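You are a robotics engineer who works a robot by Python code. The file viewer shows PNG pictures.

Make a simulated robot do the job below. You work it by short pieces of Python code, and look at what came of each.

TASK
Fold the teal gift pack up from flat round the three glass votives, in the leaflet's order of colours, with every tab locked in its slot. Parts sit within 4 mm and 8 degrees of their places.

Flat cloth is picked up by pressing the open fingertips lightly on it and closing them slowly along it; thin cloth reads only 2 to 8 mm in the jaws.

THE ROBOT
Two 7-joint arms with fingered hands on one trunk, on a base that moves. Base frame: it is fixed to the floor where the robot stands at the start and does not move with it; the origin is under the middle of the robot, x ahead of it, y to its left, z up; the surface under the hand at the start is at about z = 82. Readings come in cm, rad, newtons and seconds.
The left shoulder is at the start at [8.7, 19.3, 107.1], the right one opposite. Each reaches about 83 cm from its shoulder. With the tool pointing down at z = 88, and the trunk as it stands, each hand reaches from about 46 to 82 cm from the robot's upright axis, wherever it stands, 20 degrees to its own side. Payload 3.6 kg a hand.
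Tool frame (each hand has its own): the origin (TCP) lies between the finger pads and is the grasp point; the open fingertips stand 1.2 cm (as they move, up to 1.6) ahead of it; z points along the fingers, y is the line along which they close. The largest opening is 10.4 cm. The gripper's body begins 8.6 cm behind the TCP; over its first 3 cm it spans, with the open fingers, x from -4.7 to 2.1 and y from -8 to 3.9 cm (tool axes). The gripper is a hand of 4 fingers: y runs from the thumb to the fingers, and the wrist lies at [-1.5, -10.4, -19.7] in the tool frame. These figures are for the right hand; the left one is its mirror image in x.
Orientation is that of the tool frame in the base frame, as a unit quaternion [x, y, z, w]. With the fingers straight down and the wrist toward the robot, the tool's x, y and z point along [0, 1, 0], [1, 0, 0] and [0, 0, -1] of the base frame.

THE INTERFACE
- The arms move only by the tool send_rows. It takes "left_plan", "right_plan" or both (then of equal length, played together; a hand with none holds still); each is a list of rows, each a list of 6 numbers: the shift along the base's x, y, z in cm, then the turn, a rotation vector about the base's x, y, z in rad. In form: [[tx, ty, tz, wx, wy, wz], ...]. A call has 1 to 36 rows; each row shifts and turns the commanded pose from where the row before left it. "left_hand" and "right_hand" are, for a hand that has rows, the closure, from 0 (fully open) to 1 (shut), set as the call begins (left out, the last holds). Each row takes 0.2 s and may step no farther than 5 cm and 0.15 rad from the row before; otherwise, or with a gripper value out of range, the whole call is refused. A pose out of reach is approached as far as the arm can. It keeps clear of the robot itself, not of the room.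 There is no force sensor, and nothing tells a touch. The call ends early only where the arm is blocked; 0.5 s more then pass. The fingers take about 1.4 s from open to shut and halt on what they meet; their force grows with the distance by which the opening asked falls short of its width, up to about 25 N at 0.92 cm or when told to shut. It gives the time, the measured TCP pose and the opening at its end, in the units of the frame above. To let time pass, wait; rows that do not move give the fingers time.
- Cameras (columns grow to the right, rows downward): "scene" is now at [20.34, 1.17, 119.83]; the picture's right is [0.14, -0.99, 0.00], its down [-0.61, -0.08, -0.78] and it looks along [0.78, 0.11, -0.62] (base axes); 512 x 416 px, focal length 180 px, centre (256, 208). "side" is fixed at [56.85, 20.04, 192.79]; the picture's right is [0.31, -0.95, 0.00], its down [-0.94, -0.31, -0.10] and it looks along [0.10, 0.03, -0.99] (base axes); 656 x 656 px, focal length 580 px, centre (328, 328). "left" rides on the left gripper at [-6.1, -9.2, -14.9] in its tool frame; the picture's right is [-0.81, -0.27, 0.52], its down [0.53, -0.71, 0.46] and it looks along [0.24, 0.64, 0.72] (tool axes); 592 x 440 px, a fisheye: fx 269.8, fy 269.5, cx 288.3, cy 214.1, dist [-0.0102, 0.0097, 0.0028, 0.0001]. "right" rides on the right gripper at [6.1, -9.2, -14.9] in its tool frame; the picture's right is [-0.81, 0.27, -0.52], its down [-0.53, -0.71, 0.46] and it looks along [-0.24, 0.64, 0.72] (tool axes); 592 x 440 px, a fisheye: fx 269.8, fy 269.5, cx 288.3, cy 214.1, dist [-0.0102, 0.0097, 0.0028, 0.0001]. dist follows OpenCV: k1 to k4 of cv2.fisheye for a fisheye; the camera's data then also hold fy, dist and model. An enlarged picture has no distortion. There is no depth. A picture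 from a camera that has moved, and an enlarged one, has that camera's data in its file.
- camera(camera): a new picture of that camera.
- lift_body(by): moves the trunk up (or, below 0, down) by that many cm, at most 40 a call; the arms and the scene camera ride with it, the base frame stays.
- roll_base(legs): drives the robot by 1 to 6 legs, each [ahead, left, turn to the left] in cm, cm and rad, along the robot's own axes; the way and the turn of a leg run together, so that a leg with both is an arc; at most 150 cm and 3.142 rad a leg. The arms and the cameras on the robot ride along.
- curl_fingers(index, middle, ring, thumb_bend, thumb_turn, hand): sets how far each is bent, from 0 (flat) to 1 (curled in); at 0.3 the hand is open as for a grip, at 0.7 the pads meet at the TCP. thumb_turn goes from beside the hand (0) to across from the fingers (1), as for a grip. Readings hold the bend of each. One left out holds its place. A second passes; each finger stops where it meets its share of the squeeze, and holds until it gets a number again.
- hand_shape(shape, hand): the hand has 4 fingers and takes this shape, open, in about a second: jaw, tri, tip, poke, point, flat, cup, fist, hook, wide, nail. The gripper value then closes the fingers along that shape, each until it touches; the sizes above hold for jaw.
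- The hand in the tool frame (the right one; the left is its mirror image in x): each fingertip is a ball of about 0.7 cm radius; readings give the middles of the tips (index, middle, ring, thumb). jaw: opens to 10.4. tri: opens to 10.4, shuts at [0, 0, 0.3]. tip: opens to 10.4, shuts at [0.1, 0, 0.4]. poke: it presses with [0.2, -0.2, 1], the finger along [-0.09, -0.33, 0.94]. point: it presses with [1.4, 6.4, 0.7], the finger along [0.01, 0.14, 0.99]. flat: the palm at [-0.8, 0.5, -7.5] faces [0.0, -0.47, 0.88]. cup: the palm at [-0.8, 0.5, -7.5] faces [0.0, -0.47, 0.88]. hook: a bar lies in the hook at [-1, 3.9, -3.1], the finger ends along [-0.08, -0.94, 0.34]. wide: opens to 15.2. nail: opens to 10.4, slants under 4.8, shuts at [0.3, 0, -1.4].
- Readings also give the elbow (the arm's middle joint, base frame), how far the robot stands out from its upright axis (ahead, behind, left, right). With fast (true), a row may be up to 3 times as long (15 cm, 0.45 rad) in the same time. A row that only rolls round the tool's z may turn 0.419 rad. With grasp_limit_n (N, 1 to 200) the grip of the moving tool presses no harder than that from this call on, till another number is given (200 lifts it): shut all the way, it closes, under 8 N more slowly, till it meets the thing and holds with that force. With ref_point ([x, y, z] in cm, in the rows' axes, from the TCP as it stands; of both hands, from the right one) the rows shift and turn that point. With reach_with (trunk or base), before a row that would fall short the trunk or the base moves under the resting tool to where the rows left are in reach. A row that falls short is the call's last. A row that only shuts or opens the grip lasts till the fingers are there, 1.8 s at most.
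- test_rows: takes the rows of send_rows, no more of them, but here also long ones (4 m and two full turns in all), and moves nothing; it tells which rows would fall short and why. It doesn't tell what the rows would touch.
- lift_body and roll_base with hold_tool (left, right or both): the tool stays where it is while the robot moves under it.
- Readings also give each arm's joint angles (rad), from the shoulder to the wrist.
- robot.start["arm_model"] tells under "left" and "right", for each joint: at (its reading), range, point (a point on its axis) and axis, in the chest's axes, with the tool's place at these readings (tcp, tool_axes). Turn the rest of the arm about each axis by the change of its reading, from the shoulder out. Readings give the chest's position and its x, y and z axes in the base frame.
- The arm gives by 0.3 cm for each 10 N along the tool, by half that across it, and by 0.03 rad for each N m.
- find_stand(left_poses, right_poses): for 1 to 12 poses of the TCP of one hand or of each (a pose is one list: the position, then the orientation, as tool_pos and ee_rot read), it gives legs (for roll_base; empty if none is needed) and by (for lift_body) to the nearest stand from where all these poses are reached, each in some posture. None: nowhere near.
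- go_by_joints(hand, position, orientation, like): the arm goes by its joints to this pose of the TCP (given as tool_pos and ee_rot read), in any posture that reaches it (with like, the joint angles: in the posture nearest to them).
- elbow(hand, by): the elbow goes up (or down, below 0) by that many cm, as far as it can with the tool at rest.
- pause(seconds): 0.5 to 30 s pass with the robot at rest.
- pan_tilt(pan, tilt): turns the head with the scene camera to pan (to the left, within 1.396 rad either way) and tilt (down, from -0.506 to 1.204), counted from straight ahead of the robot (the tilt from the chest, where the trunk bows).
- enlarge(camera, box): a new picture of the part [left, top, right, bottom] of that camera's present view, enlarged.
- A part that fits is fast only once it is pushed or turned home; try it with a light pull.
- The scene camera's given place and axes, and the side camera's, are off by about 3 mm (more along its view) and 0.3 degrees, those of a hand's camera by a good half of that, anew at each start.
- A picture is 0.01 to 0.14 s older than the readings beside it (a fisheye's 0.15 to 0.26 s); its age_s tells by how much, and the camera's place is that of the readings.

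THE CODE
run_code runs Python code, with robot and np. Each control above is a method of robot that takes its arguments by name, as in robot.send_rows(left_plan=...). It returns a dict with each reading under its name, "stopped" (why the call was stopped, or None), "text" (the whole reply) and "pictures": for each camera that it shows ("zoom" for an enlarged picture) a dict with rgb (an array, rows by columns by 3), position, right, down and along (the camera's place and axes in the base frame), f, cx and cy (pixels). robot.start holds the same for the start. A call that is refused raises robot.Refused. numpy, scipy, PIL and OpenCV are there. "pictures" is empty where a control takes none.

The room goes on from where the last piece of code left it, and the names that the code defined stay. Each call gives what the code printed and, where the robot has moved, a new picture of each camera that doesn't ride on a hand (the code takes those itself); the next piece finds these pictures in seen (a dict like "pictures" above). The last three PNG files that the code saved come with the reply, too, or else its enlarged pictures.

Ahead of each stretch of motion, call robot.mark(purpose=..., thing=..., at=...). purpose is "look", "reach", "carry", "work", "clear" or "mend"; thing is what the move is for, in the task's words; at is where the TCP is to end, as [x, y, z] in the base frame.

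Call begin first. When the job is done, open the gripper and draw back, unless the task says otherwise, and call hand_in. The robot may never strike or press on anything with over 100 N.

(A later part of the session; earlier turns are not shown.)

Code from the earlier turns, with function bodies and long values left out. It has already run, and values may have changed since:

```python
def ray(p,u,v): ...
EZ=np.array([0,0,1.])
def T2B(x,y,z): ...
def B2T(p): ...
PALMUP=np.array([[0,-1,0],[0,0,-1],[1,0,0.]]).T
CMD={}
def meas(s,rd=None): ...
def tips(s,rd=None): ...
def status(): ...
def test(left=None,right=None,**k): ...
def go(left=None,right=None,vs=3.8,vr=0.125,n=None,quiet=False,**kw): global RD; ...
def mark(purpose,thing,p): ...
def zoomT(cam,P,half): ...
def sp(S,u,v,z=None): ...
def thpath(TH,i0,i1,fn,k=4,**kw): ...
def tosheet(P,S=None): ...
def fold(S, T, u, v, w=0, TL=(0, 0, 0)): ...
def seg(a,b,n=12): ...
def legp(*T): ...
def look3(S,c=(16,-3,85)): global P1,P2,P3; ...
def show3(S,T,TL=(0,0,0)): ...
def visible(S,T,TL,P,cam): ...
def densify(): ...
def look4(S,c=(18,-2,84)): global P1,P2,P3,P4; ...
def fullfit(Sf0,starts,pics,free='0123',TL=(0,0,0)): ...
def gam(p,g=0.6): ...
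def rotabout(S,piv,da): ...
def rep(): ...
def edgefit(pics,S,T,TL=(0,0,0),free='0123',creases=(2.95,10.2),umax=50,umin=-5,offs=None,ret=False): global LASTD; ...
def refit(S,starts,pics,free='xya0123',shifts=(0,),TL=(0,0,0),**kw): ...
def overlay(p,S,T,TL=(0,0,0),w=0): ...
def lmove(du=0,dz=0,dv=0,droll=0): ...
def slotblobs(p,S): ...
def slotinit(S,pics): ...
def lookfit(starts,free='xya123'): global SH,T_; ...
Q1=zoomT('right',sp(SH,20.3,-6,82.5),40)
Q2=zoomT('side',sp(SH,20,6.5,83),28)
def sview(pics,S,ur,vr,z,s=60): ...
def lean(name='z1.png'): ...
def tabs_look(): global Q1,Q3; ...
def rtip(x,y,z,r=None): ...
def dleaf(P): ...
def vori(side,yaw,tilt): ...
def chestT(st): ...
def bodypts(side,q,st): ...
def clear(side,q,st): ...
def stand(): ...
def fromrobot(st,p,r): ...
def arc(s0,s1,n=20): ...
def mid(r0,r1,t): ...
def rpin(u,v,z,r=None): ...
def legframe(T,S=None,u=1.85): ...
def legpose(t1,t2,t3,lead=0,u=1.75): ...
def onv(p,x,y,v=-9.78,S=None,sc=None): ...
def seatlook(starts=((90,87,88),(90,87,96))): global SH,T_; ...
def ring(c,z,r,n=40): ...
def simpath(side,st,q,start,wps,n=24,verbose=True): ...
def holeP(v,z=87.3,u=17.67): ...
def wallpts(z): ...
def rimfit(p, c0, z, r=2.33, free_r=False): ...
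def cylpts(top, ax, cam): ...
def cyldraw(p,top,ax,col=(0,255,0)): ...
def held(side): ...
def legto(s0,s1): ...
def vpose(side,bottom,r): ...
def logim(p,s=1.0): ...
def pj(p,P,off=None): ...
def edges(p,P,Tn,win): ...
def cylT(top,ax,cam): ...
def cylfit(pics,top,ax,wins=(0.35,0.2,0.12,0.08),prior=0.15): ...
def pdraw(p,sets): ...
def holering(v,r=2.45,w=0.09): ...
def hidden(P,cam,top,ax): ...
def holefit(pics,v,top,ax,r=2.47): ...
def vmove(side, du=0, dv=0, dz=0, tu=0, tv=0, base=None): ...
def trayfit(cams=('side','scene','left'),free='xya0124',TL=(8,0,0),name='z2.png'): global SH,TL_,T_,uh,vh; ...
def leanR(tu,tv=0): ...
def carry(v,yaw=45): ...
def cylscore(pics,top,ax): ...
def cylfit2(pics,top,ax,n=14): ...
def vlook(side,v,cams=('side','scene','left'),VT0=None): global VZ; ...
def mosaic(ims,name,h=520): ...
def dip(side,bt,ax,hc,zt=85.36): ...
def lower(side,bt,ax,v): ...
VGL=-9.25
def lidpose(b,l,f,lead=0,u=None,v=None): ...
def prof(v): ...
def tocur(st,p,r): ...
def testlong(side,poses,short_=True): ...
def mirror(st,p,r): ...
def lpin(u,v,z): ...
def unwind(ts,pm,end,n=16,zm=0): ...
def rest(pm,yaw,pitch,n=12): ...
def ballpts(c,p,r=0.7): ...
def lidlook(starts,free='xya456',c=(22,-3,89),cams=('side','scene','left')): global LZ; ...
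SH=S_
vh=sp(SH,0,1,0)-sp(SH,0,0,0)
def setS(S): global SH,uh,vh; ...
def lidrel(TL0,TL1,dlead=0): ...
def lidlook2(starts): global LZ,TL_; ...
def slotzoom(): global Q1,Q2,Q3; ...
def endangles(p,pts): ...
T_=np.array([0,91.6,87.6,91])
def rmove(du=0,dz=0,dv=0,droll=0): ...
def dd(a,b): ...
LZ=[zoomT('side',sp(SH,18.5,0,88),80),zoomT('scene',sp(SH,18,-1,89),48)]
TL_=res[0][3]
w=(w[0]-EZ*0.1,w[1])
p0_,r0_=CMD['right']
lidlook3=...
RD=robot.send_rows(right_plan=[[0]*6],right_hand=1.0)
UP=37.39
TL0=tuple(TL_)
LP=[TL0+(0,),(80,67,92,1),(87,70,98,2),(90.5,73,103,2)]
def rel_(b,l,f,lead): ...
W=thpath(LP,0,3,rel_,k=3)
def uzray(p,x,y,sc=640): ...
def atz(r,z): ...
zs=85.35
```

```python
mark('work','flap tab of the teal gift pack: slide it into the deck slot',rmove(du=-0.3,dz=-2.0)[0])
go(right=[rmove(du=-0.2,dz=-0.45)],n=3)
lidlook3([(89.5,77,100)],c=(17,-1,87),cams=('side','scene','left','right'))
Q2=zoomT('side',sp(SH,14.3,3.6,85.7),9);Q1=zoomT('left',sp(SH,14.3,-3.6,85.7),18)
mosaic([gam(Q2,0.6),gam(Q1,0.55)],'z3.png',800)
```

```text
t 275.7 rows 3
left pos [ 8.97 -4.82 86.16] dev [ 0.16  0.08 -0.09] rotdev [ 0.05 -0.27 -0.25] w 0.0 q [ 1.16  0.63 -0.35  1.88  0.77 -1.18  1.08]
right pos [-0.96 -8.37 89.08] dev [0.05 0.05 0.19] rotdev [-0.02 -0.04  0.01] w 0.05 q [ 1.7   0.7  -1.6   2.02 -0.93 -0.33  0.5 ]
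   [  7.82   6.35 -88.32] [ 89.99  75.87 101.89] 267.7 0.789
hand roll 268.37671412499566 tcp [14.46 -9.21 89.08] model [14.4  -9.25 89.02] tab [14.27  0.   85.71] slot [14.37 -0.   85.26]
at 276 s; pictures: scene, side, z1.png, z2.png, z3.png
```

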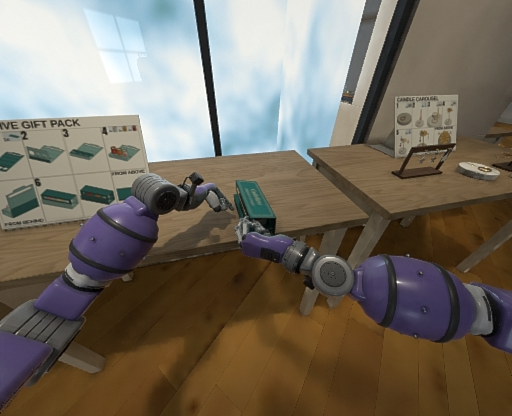

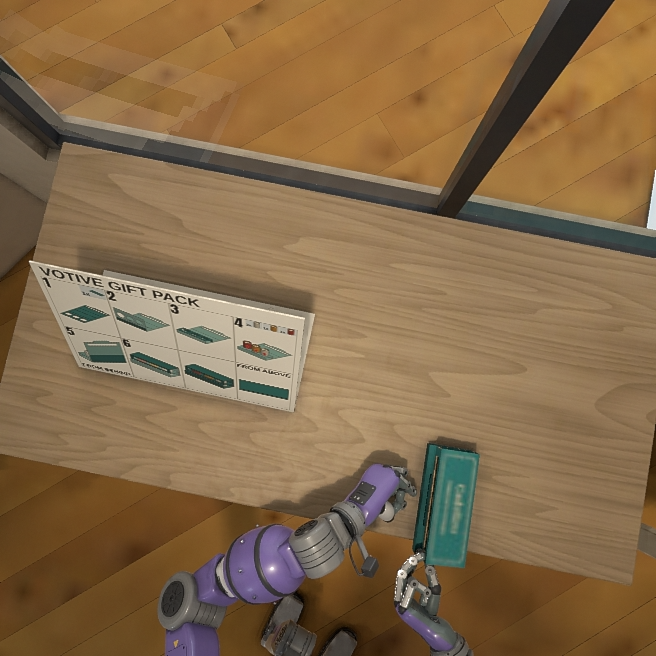

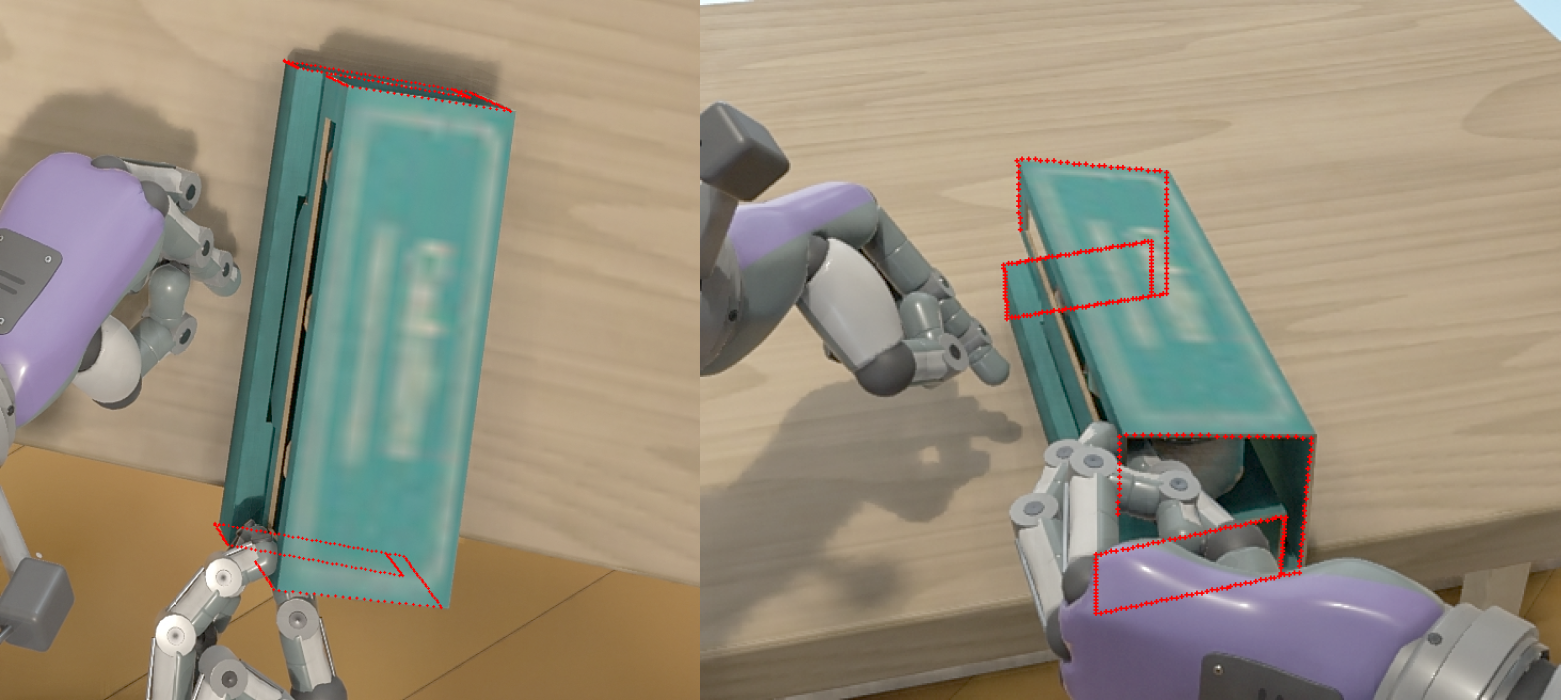

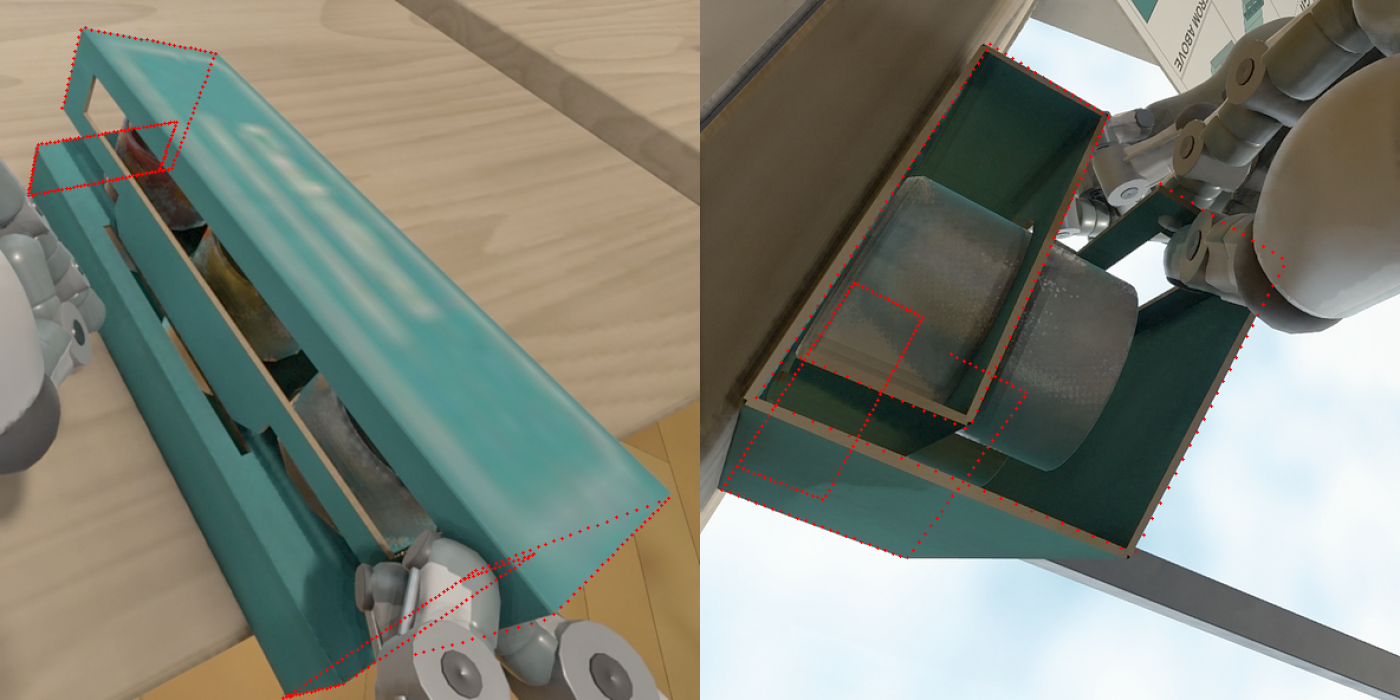

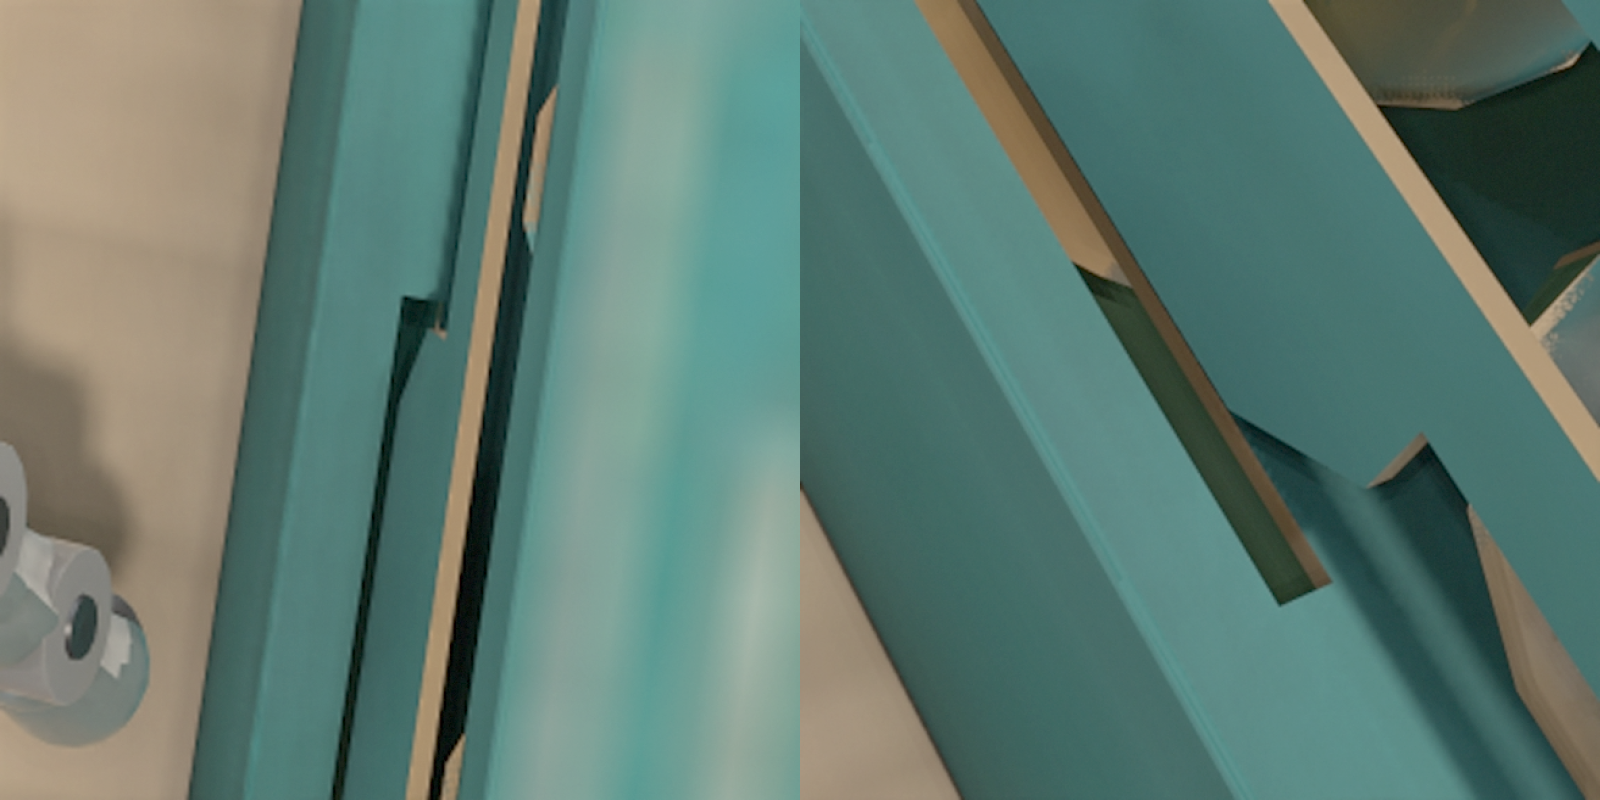

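```python
for nm,p,xy in [('L slot left',Q1,(1279-800,605)),('L slot right',Q1,(1332-800,580)),('S slot left',Q2,(401,296)),('S slot right',Q2,(441,301))]:
    print(nm,atz(uzray(p,*xy,sc=800),zs))
for z in (85.5,85.7,85.9):
    print(z,'L tip',atz(uzray(Q1,1230-800,410,800),z),'S tip',atz(uzray(Q2,397,404,800),z))
```

```text
L slot left [14.31 -4.66 85.35]
L slot right [14.69 -4.65 85.35]
S slot left [14.17  4.62 85.35]
S slot right [14.55  4.64 85.35]
85.5 L tip [14.61 -3.67 85.5 ] S tip [14.25  3.66 85.5 ]
85.7 L tip [14.48 -3.72 85.7 ] S tip [14.21  3.69 85.7 ]
85.9 L tip [14.36 -3.77 85.9 ] S tip [14.18  3.71 85.9 ]
at 276 s; pictures: none, as the robot has not moved
```

```python
go(right=[rmove(du=0.08,dz=-0.15)+(0.15,),rmove(du=0.08,dz=-0.7)+(0.28,)])
lidlook3([(90,81,97)],c=(17,-1,87),cams=('side','scene','left','right'))
Q2=zoomT('side',sp(SH,14.3,3.6,85.7),9);Q1=zoomT('left',sp(SH,14.3,-3.6,85.7),18)
mosaic([gam(Q2,0.6),gam(Q1,0.55)],'z3.png',800)
```

```text
t 276.9 rows 5
left pos [ 8.98 -4.81 86.15] dev [ 0.17  0.09 -0.1 ] rotdev [ 0.05 -0.27 -0.25] w 0.0 q [ 1.16  0.63 -0.35  1.88  0.77 -1.18  1.08]
right pos [-1.01 -8.4  88.17] dev [ 0.01  0.11 -0.02] rotdev [-0.02 -0.12 -0.  ] w 0.05 q [ 1.67  0.7  -1.58  2.01 -0.97 -0.32  0.52]
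   [  7.85   6.34 -88.31] [88.48 82.28 96.34] 267.1 0.797
hand roll 268.38109085442426 tcp [14.47 -9.29 88.17] model [14.44 -9.25 88.42] tab [14.27  0.   85.11] slot [14.37 -0.   85.26]
at 277 s; pictures: scene, side, z1.png, z2.png, z3.png
```

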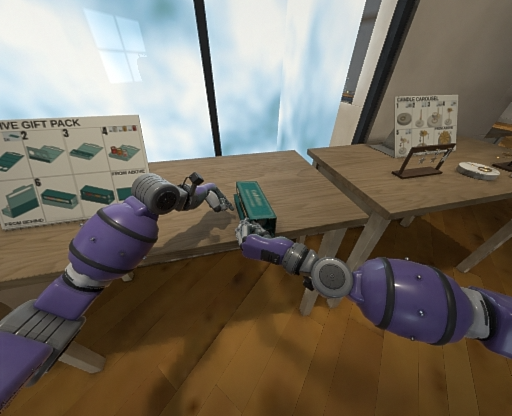

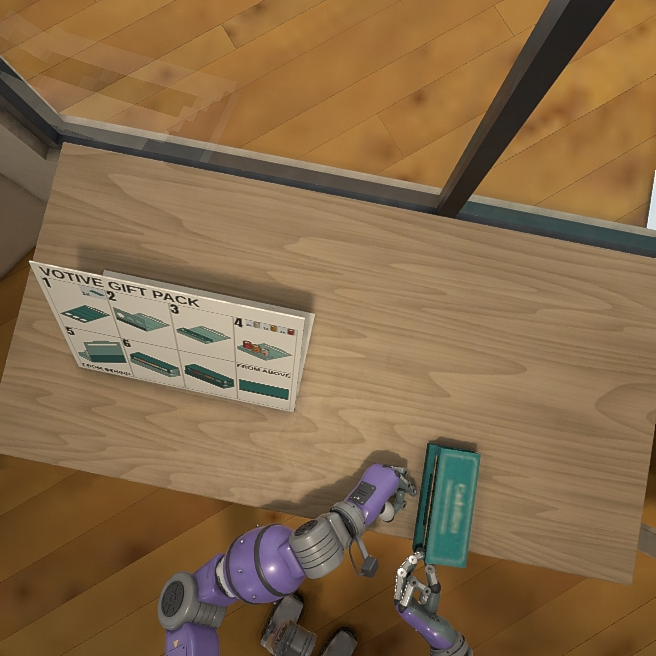

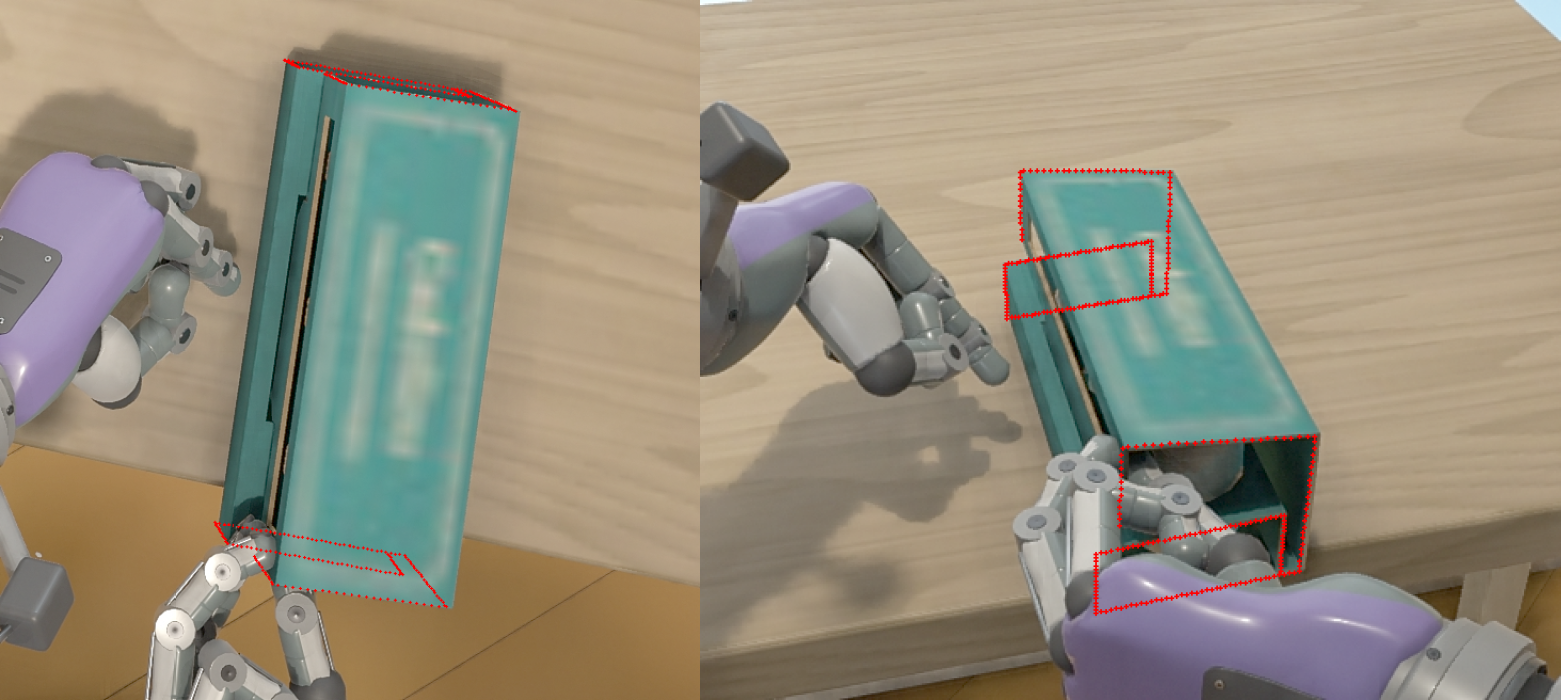

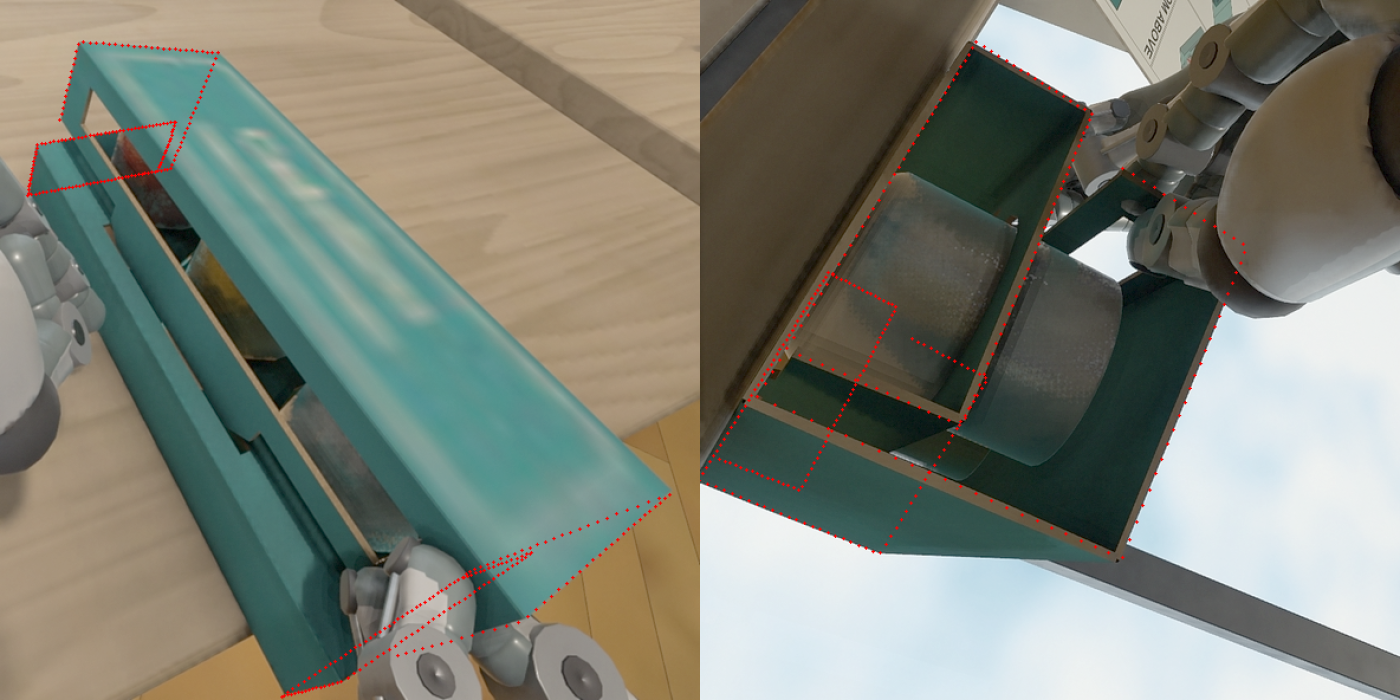

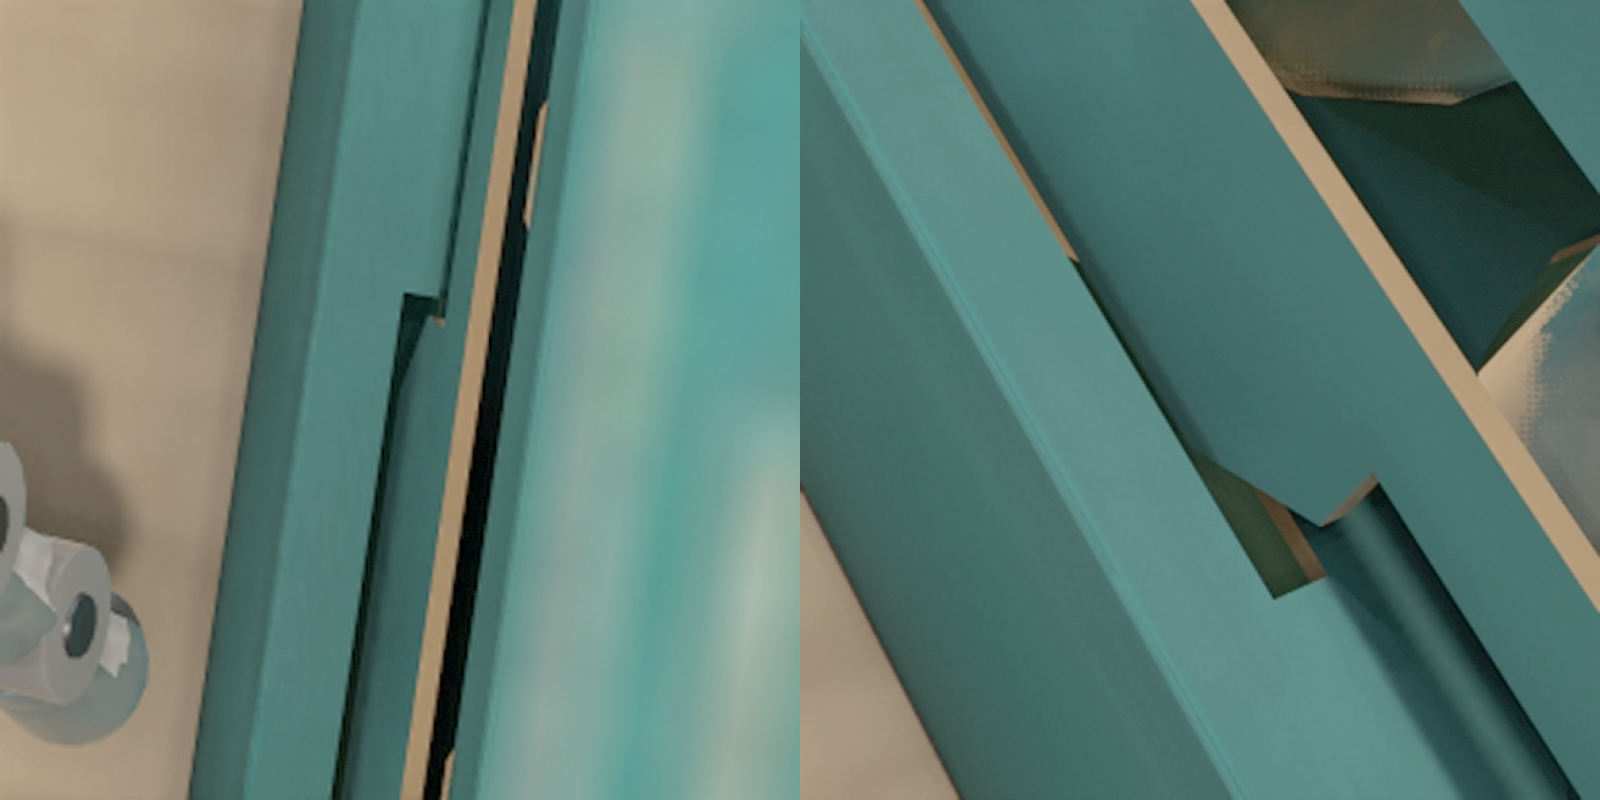

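```python
LW=[lpin(11.7,0.8,89.0)+(1.6,),lpin(12.8,0.6,91.2)+(1.4,),lpin(14.75,0.5,91.0)+(1.0,)]
RW_=[rmove(du=-0.12,dz=-1.0)+(0.3,)]
if test(left=LW,right=RW_):
    go(left=LW,right=RW_)
    lidlook3([(90,89,91),(89,88,92)],c=(17,-1,87),cams=('side','scene','left','right'))
    print('left tip',tosheet(tips('left')))
    Q2=zoomT('side',sp(SH,14.3,3.6,85.7),12);Q1=zoomT('left',sp(SH,14.3,-3.6,85.7),25)
    mosaic([gam(Q2,0.6),gam(Q1,0.55)],'z3.png',800)
```

```text
test 7 rows: every row is in reach
t 278.7 rows 7
left pos [ 8.61 -7.96 91.18] dev [ 0.13  0.03 -0.07] rotdev [ 0.05 -0.27 -0.25] w 0.0 q [ 1.32  0.56 -0.4   1.89  0.74 -1.33  1.16]
right pos [-1.15 -8.19 87.3 ] dev [-0.13  0.2   0.11] rotdev [-0.02 -0.12 -0.  ] w 0.05 q [ 1.65  0.69 -1.58  1.99 -1.01 -0.32  0.54]
   [  7.89   6.29 -88.44] [90.56 89.23 90.48] 270.3 0.737
   [  7.91   6.25 -88.53] [90.92 89.59 96.77] 277.3 0.734
hand roll 268.38109085442426 tcp [14.23 -9.43 87.3 ] model [14.19 -9.25 87.29] tab [14.21 -0.   83.98] slot [14.37  0.   85.26]
left tip [[14.59  0.32 91.04]
 [10.4   0.39 94.04]
 [ 8.64  0.33 93.62]
 [11.97  0.25 94.61]]
at 279 s; pictures: scene, side, z1.png, z2.png, z3.png
```

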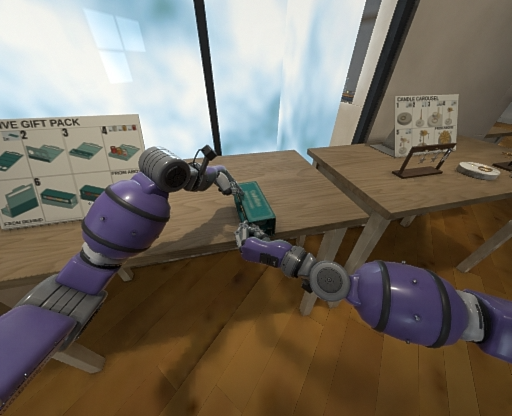

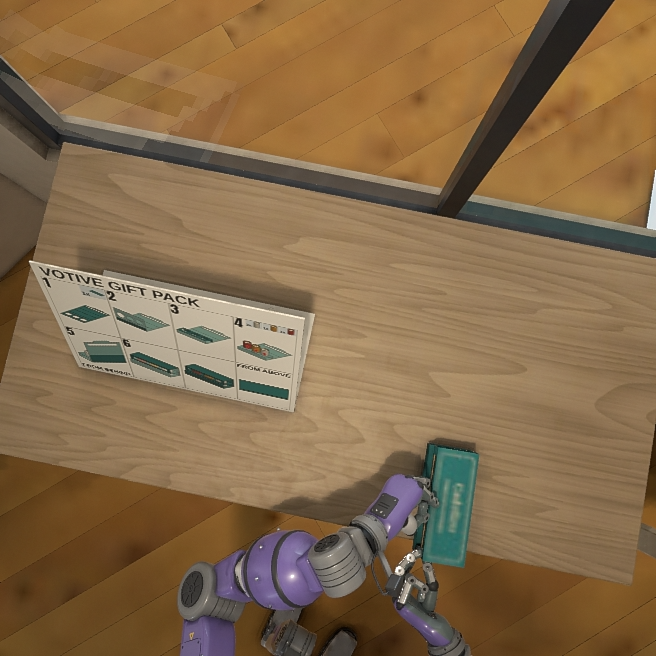

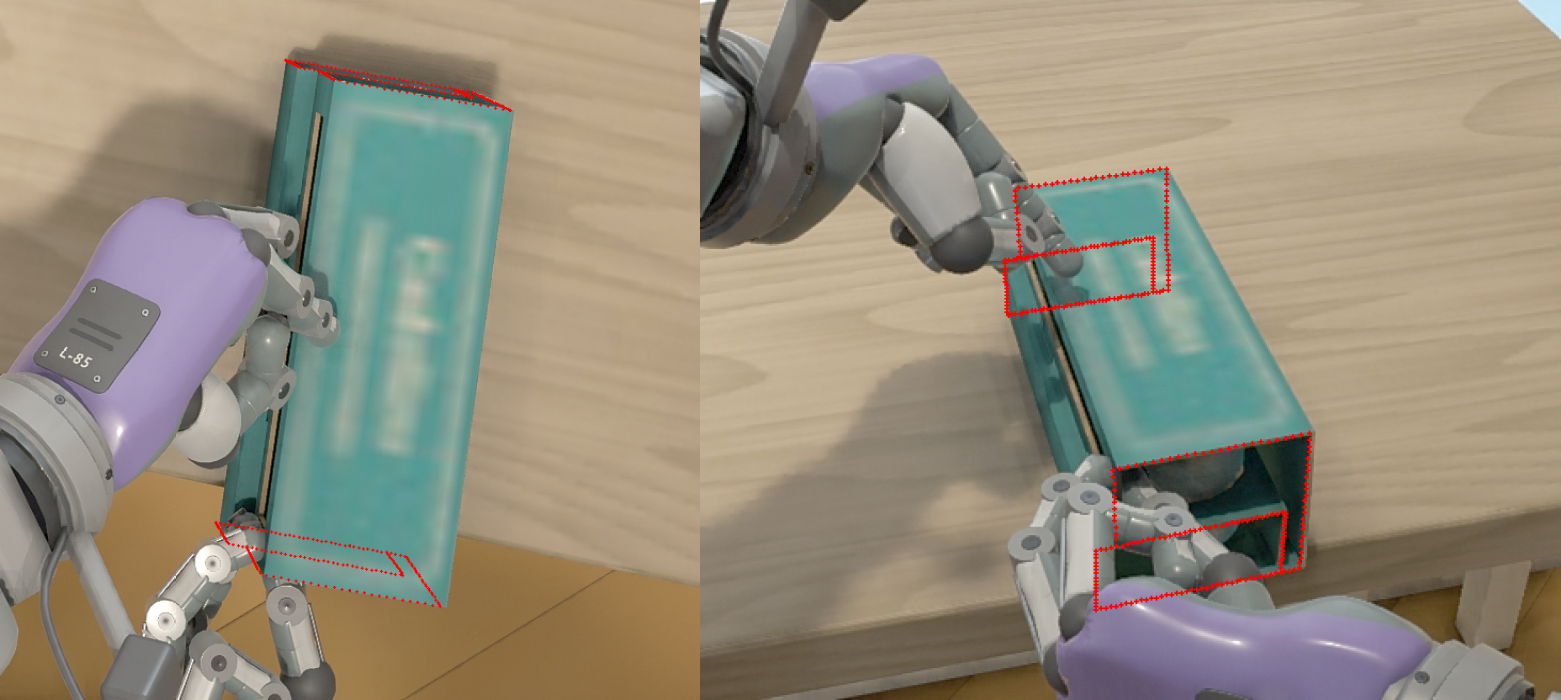

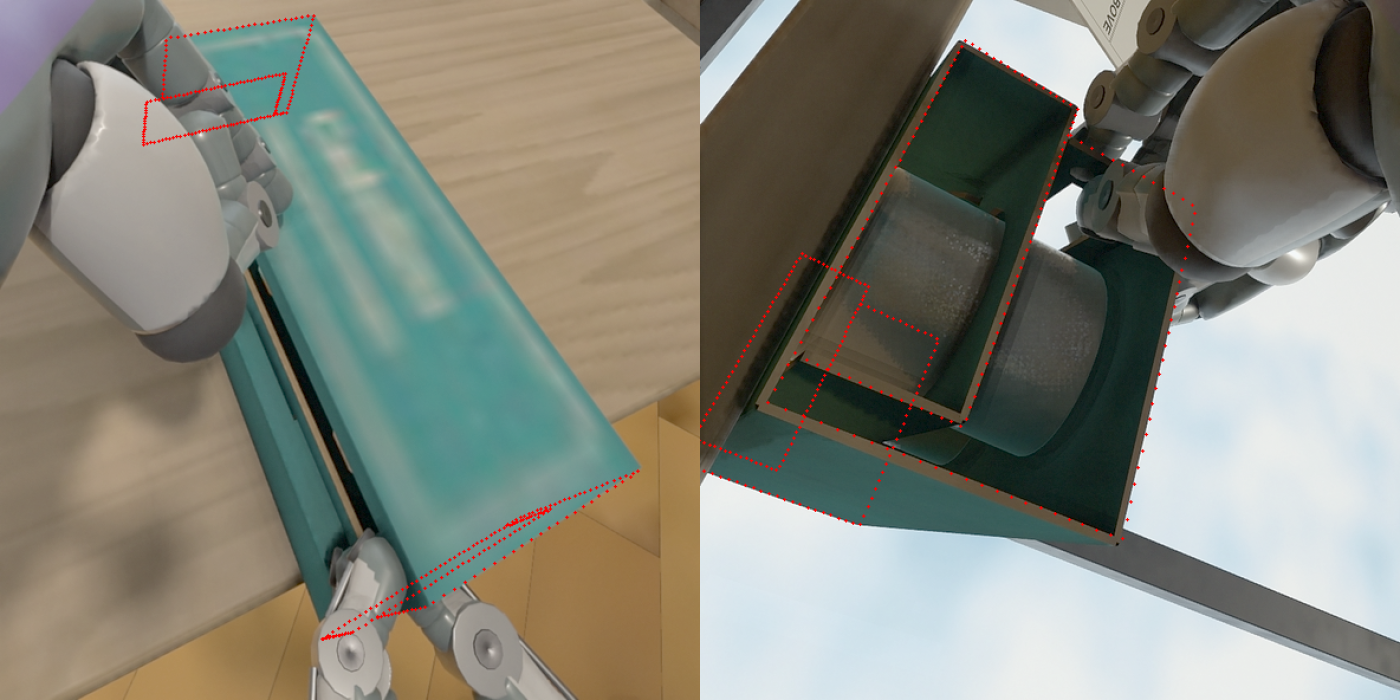

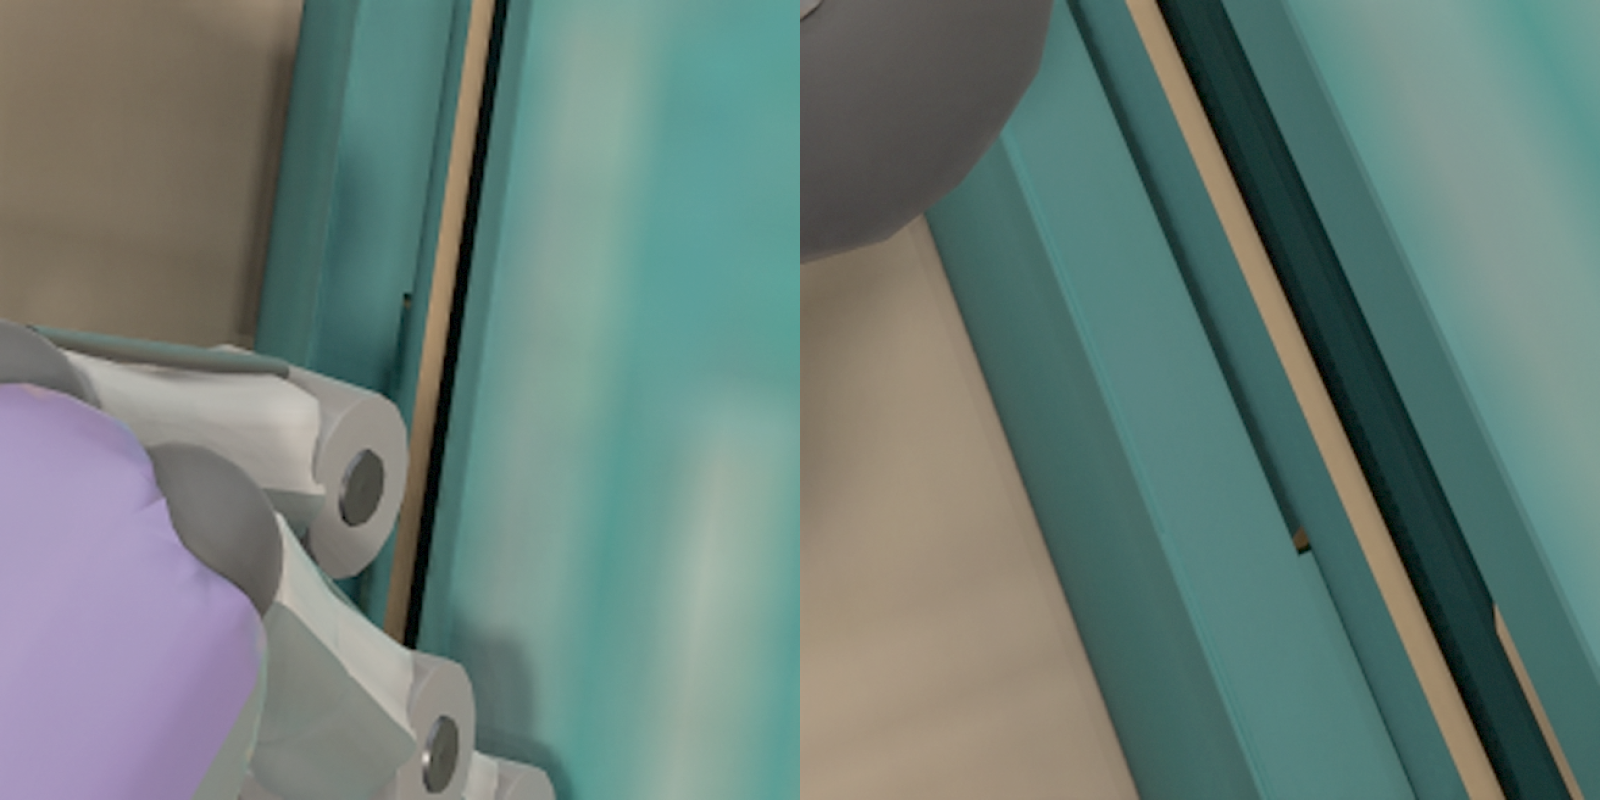

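```python
w=lmove(du=0.25,dz=-1.5,dv=-0.1)
mark('work','lid of the teal gift pack: press its tab home from above',w[0])
go(left=[lmove(du=0.25,dz=-0.8,dv=-0.1)+(0.6,),w+(0.25,)])
print('left tip',tosheet(tips('left'))[0],RD['left_fingertips'][0],RD['left_bend'])
lidlook3([(90.5,89.5,90)],c=(17,-1,87),cams=('side','scene','left','right'))
A=zoomT('scene',sp(SH,14.8,0.3,89.3),14);Q1=zoomT('left',sp(SH,14.3,-3.6,85.7),25)
mosaic([gam(A,0.7),gam(Q1,0.55)],'z3.png',800)
```

```text
t 280.4 rows 6
left pos [ 8.58 -8.25 89.96] dev [ 0.2  -0.    0.21] rotdev [-0.14 -0.43 -0.27] w 0.0 q [ 1.29  0.55 -0.4   1.88  0.72 -1.29  1.15]
right pos [-1.16 -8.18 87.26] dev [-0.14  0.21  0.07] rotdev [-0.19 -0.12 -0.  ] w 0.05 q [ 1.65  0.69 -1.58  1.99 -1.01 -0.32  0.54]
left tip [14.87  0.18 90.06] [-0.31, -0.08, 0.15] [0.71, 0.93, 0.95, 1.0, 1.0]
   [  7.87   6.27 -88.43] [91.13 89.47 90.09] 270.7 0.712
hand roll 268.5429634397333 tcp [14.2  -9.43 87.26] model [14.14 -9.25 87.18] tab [14.17  0.   83.87] slot [14.37 -0.   85.26]
at 280 s; pictures: scene, side, z1.png, z2.png, z3.png
```

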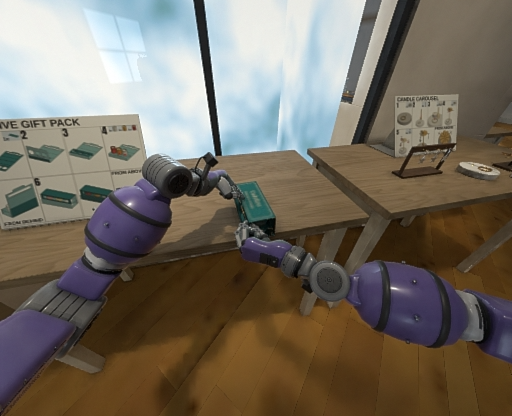

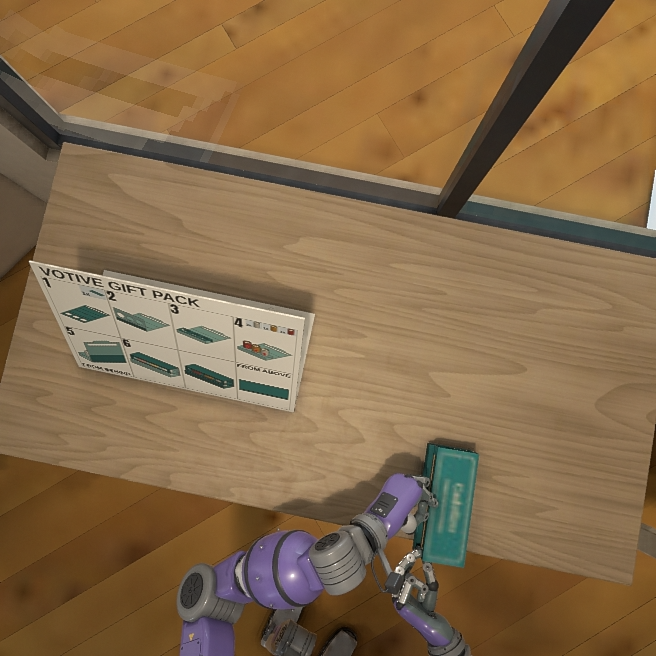

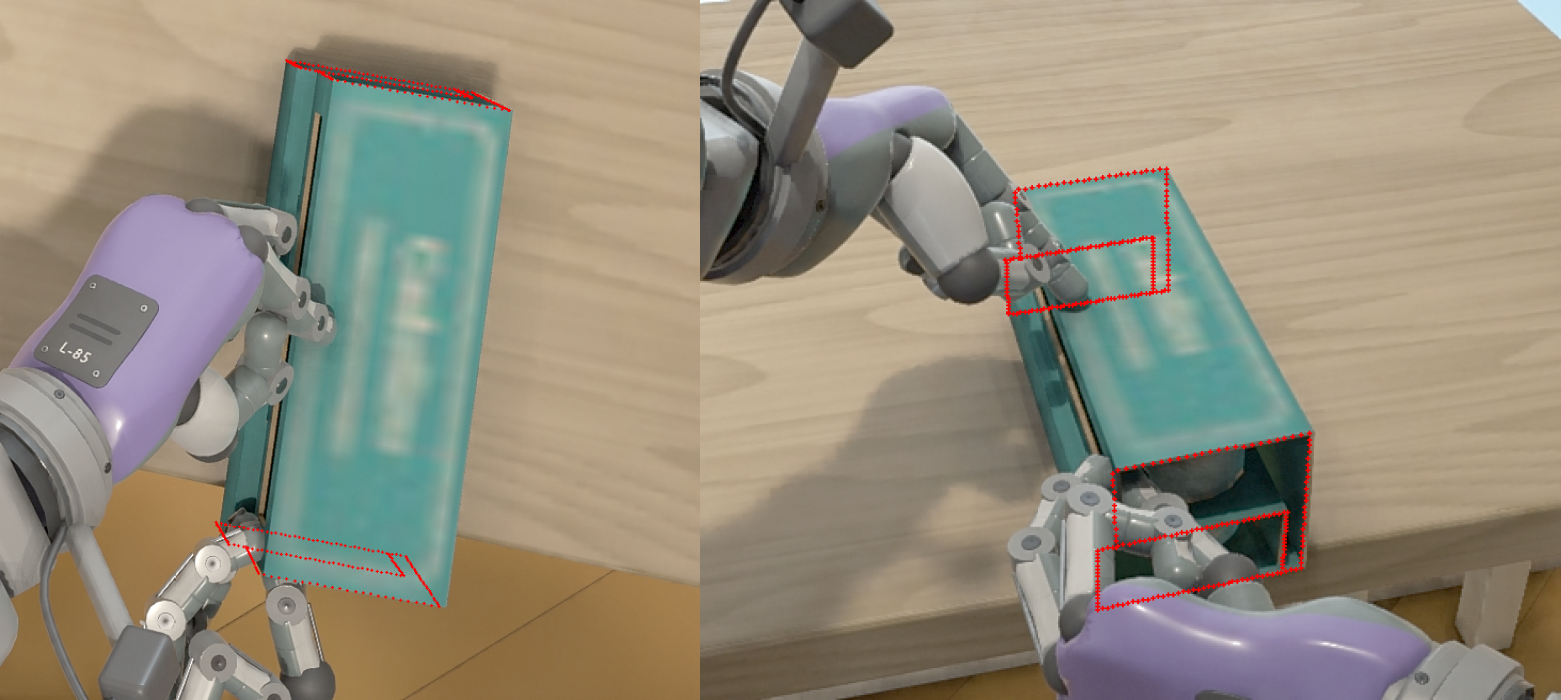

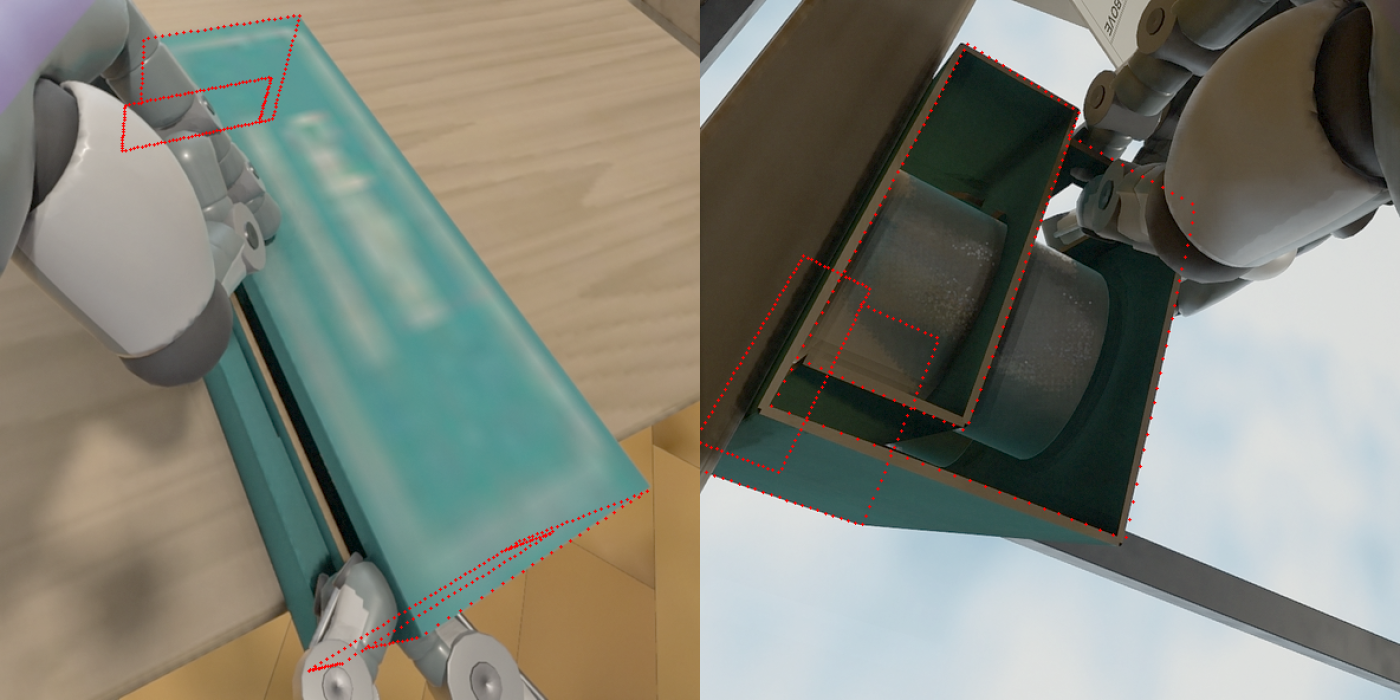

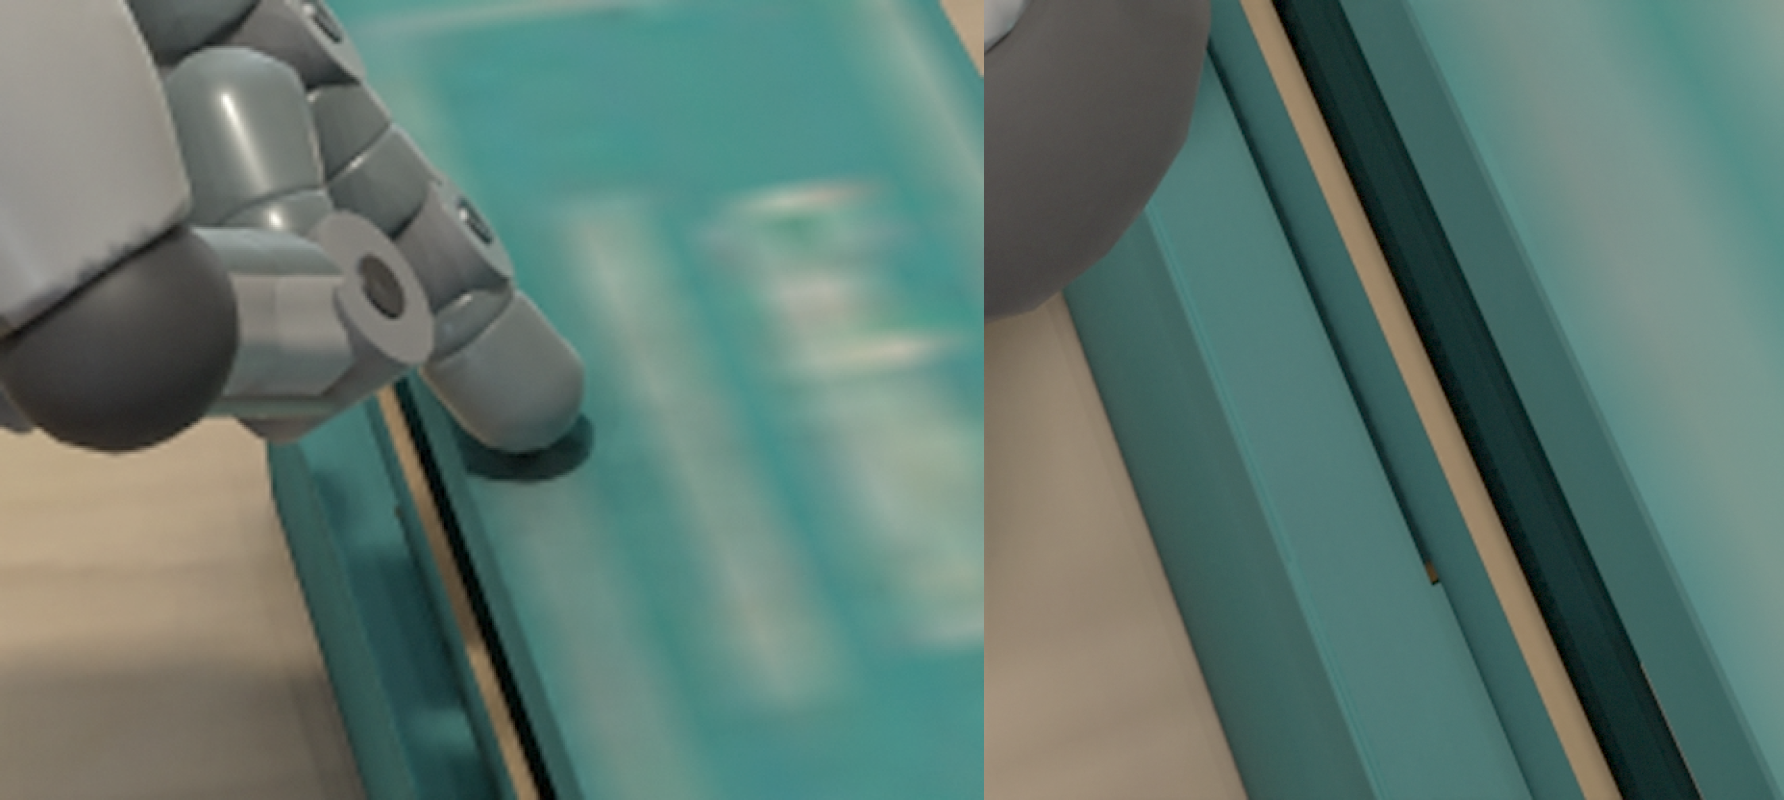

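```python
mark('clear','lid flap of the teal gift pack: let go while the left finger holds the lid',rmove(dv=-4.5)[0])
RD=robot.send_rows(right_plan=[[0]*6],right_hand=0.88);status();print(tosheet(tips('right')))
go(right=[rmove(dv=-2.2,dz=0.05)+(0.9,),rmove(dv=-4.5,dz=0.3)+(1.4,)])
print('left tip',tosheet(tips('left'))[0],RD['left_fingertips'][0],RD['left_bend'])
lidlook3([(90.5,89.5,90)],c=(17,-1,87),cams=('side','scene','left','right'))
Q3=zoomT('right',sp(SH,17.3,-9.7,85.6),75);Q1=zoomT('left',sp(SH,14.3,-6,85.7),35)
mosaic([gam(Q3,0.55),gam(Q1,0.55)],'z3.png',900)
```

```text
left pos [ 8.53 -8.25 90.01] dev [ 0.15 -0.01  0.26] rotdev [-0.14 -0.43 -0.27] w 0.0 q [ 1.29  0.56 -0.4   1.89  0.72 -1.29  1.15]
right pos [-1.   -8.27 87.22] dev [0.02 0.12 0.03] rotdev [-0.02  0.04 -0.16] w 1.35 q [ 1.65  0.69 -1.58  1.99 -1.02 -0.32  0.54]
[[ 12.91  -8.84  86.43]
 [ 12.94  -8.83  88.07]
 [ 15.07 -14.97  89.68]
 [ 15.77  -8.91  87.21]]
t 283.2 rows 6
left pos [ 8.38 -8.22 89.97] dev [0.   0.02 0.22] rotdev [-0.25 -0.47 -0.17] w 0.0 q [ 1.29  0.56 -0.4   1.89  0.72 -1.29  1.15]
right pos [-5.57 -8.37 87.43] dev [-0.06  0.14 -0.06] rotdev [-0.1   0.04 -0.08] w 1.37 q [ 1.63  0.78 -1.63  2.15 -0.97 -0.39  0.45]
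left tip [14.85  0.   89.86] [-0.19, -0.07, 0.32] [0.71, 0.93, 0.95, 1.0, 1.0]
   [  7.71   6.28 -87.91] [91.05 89.34 91.2 ] 271.6 0.748
hand roll 268.4554006067691 tcp [ 14.15 -13.81  87.43] model [14.17 -9.25 87.21] tab [14.26 -0.   83.9 ] slot [14.37 -0.   85.26]
at 283 s; pictures: scene, side, z1.png, z2.png, z3.png
```

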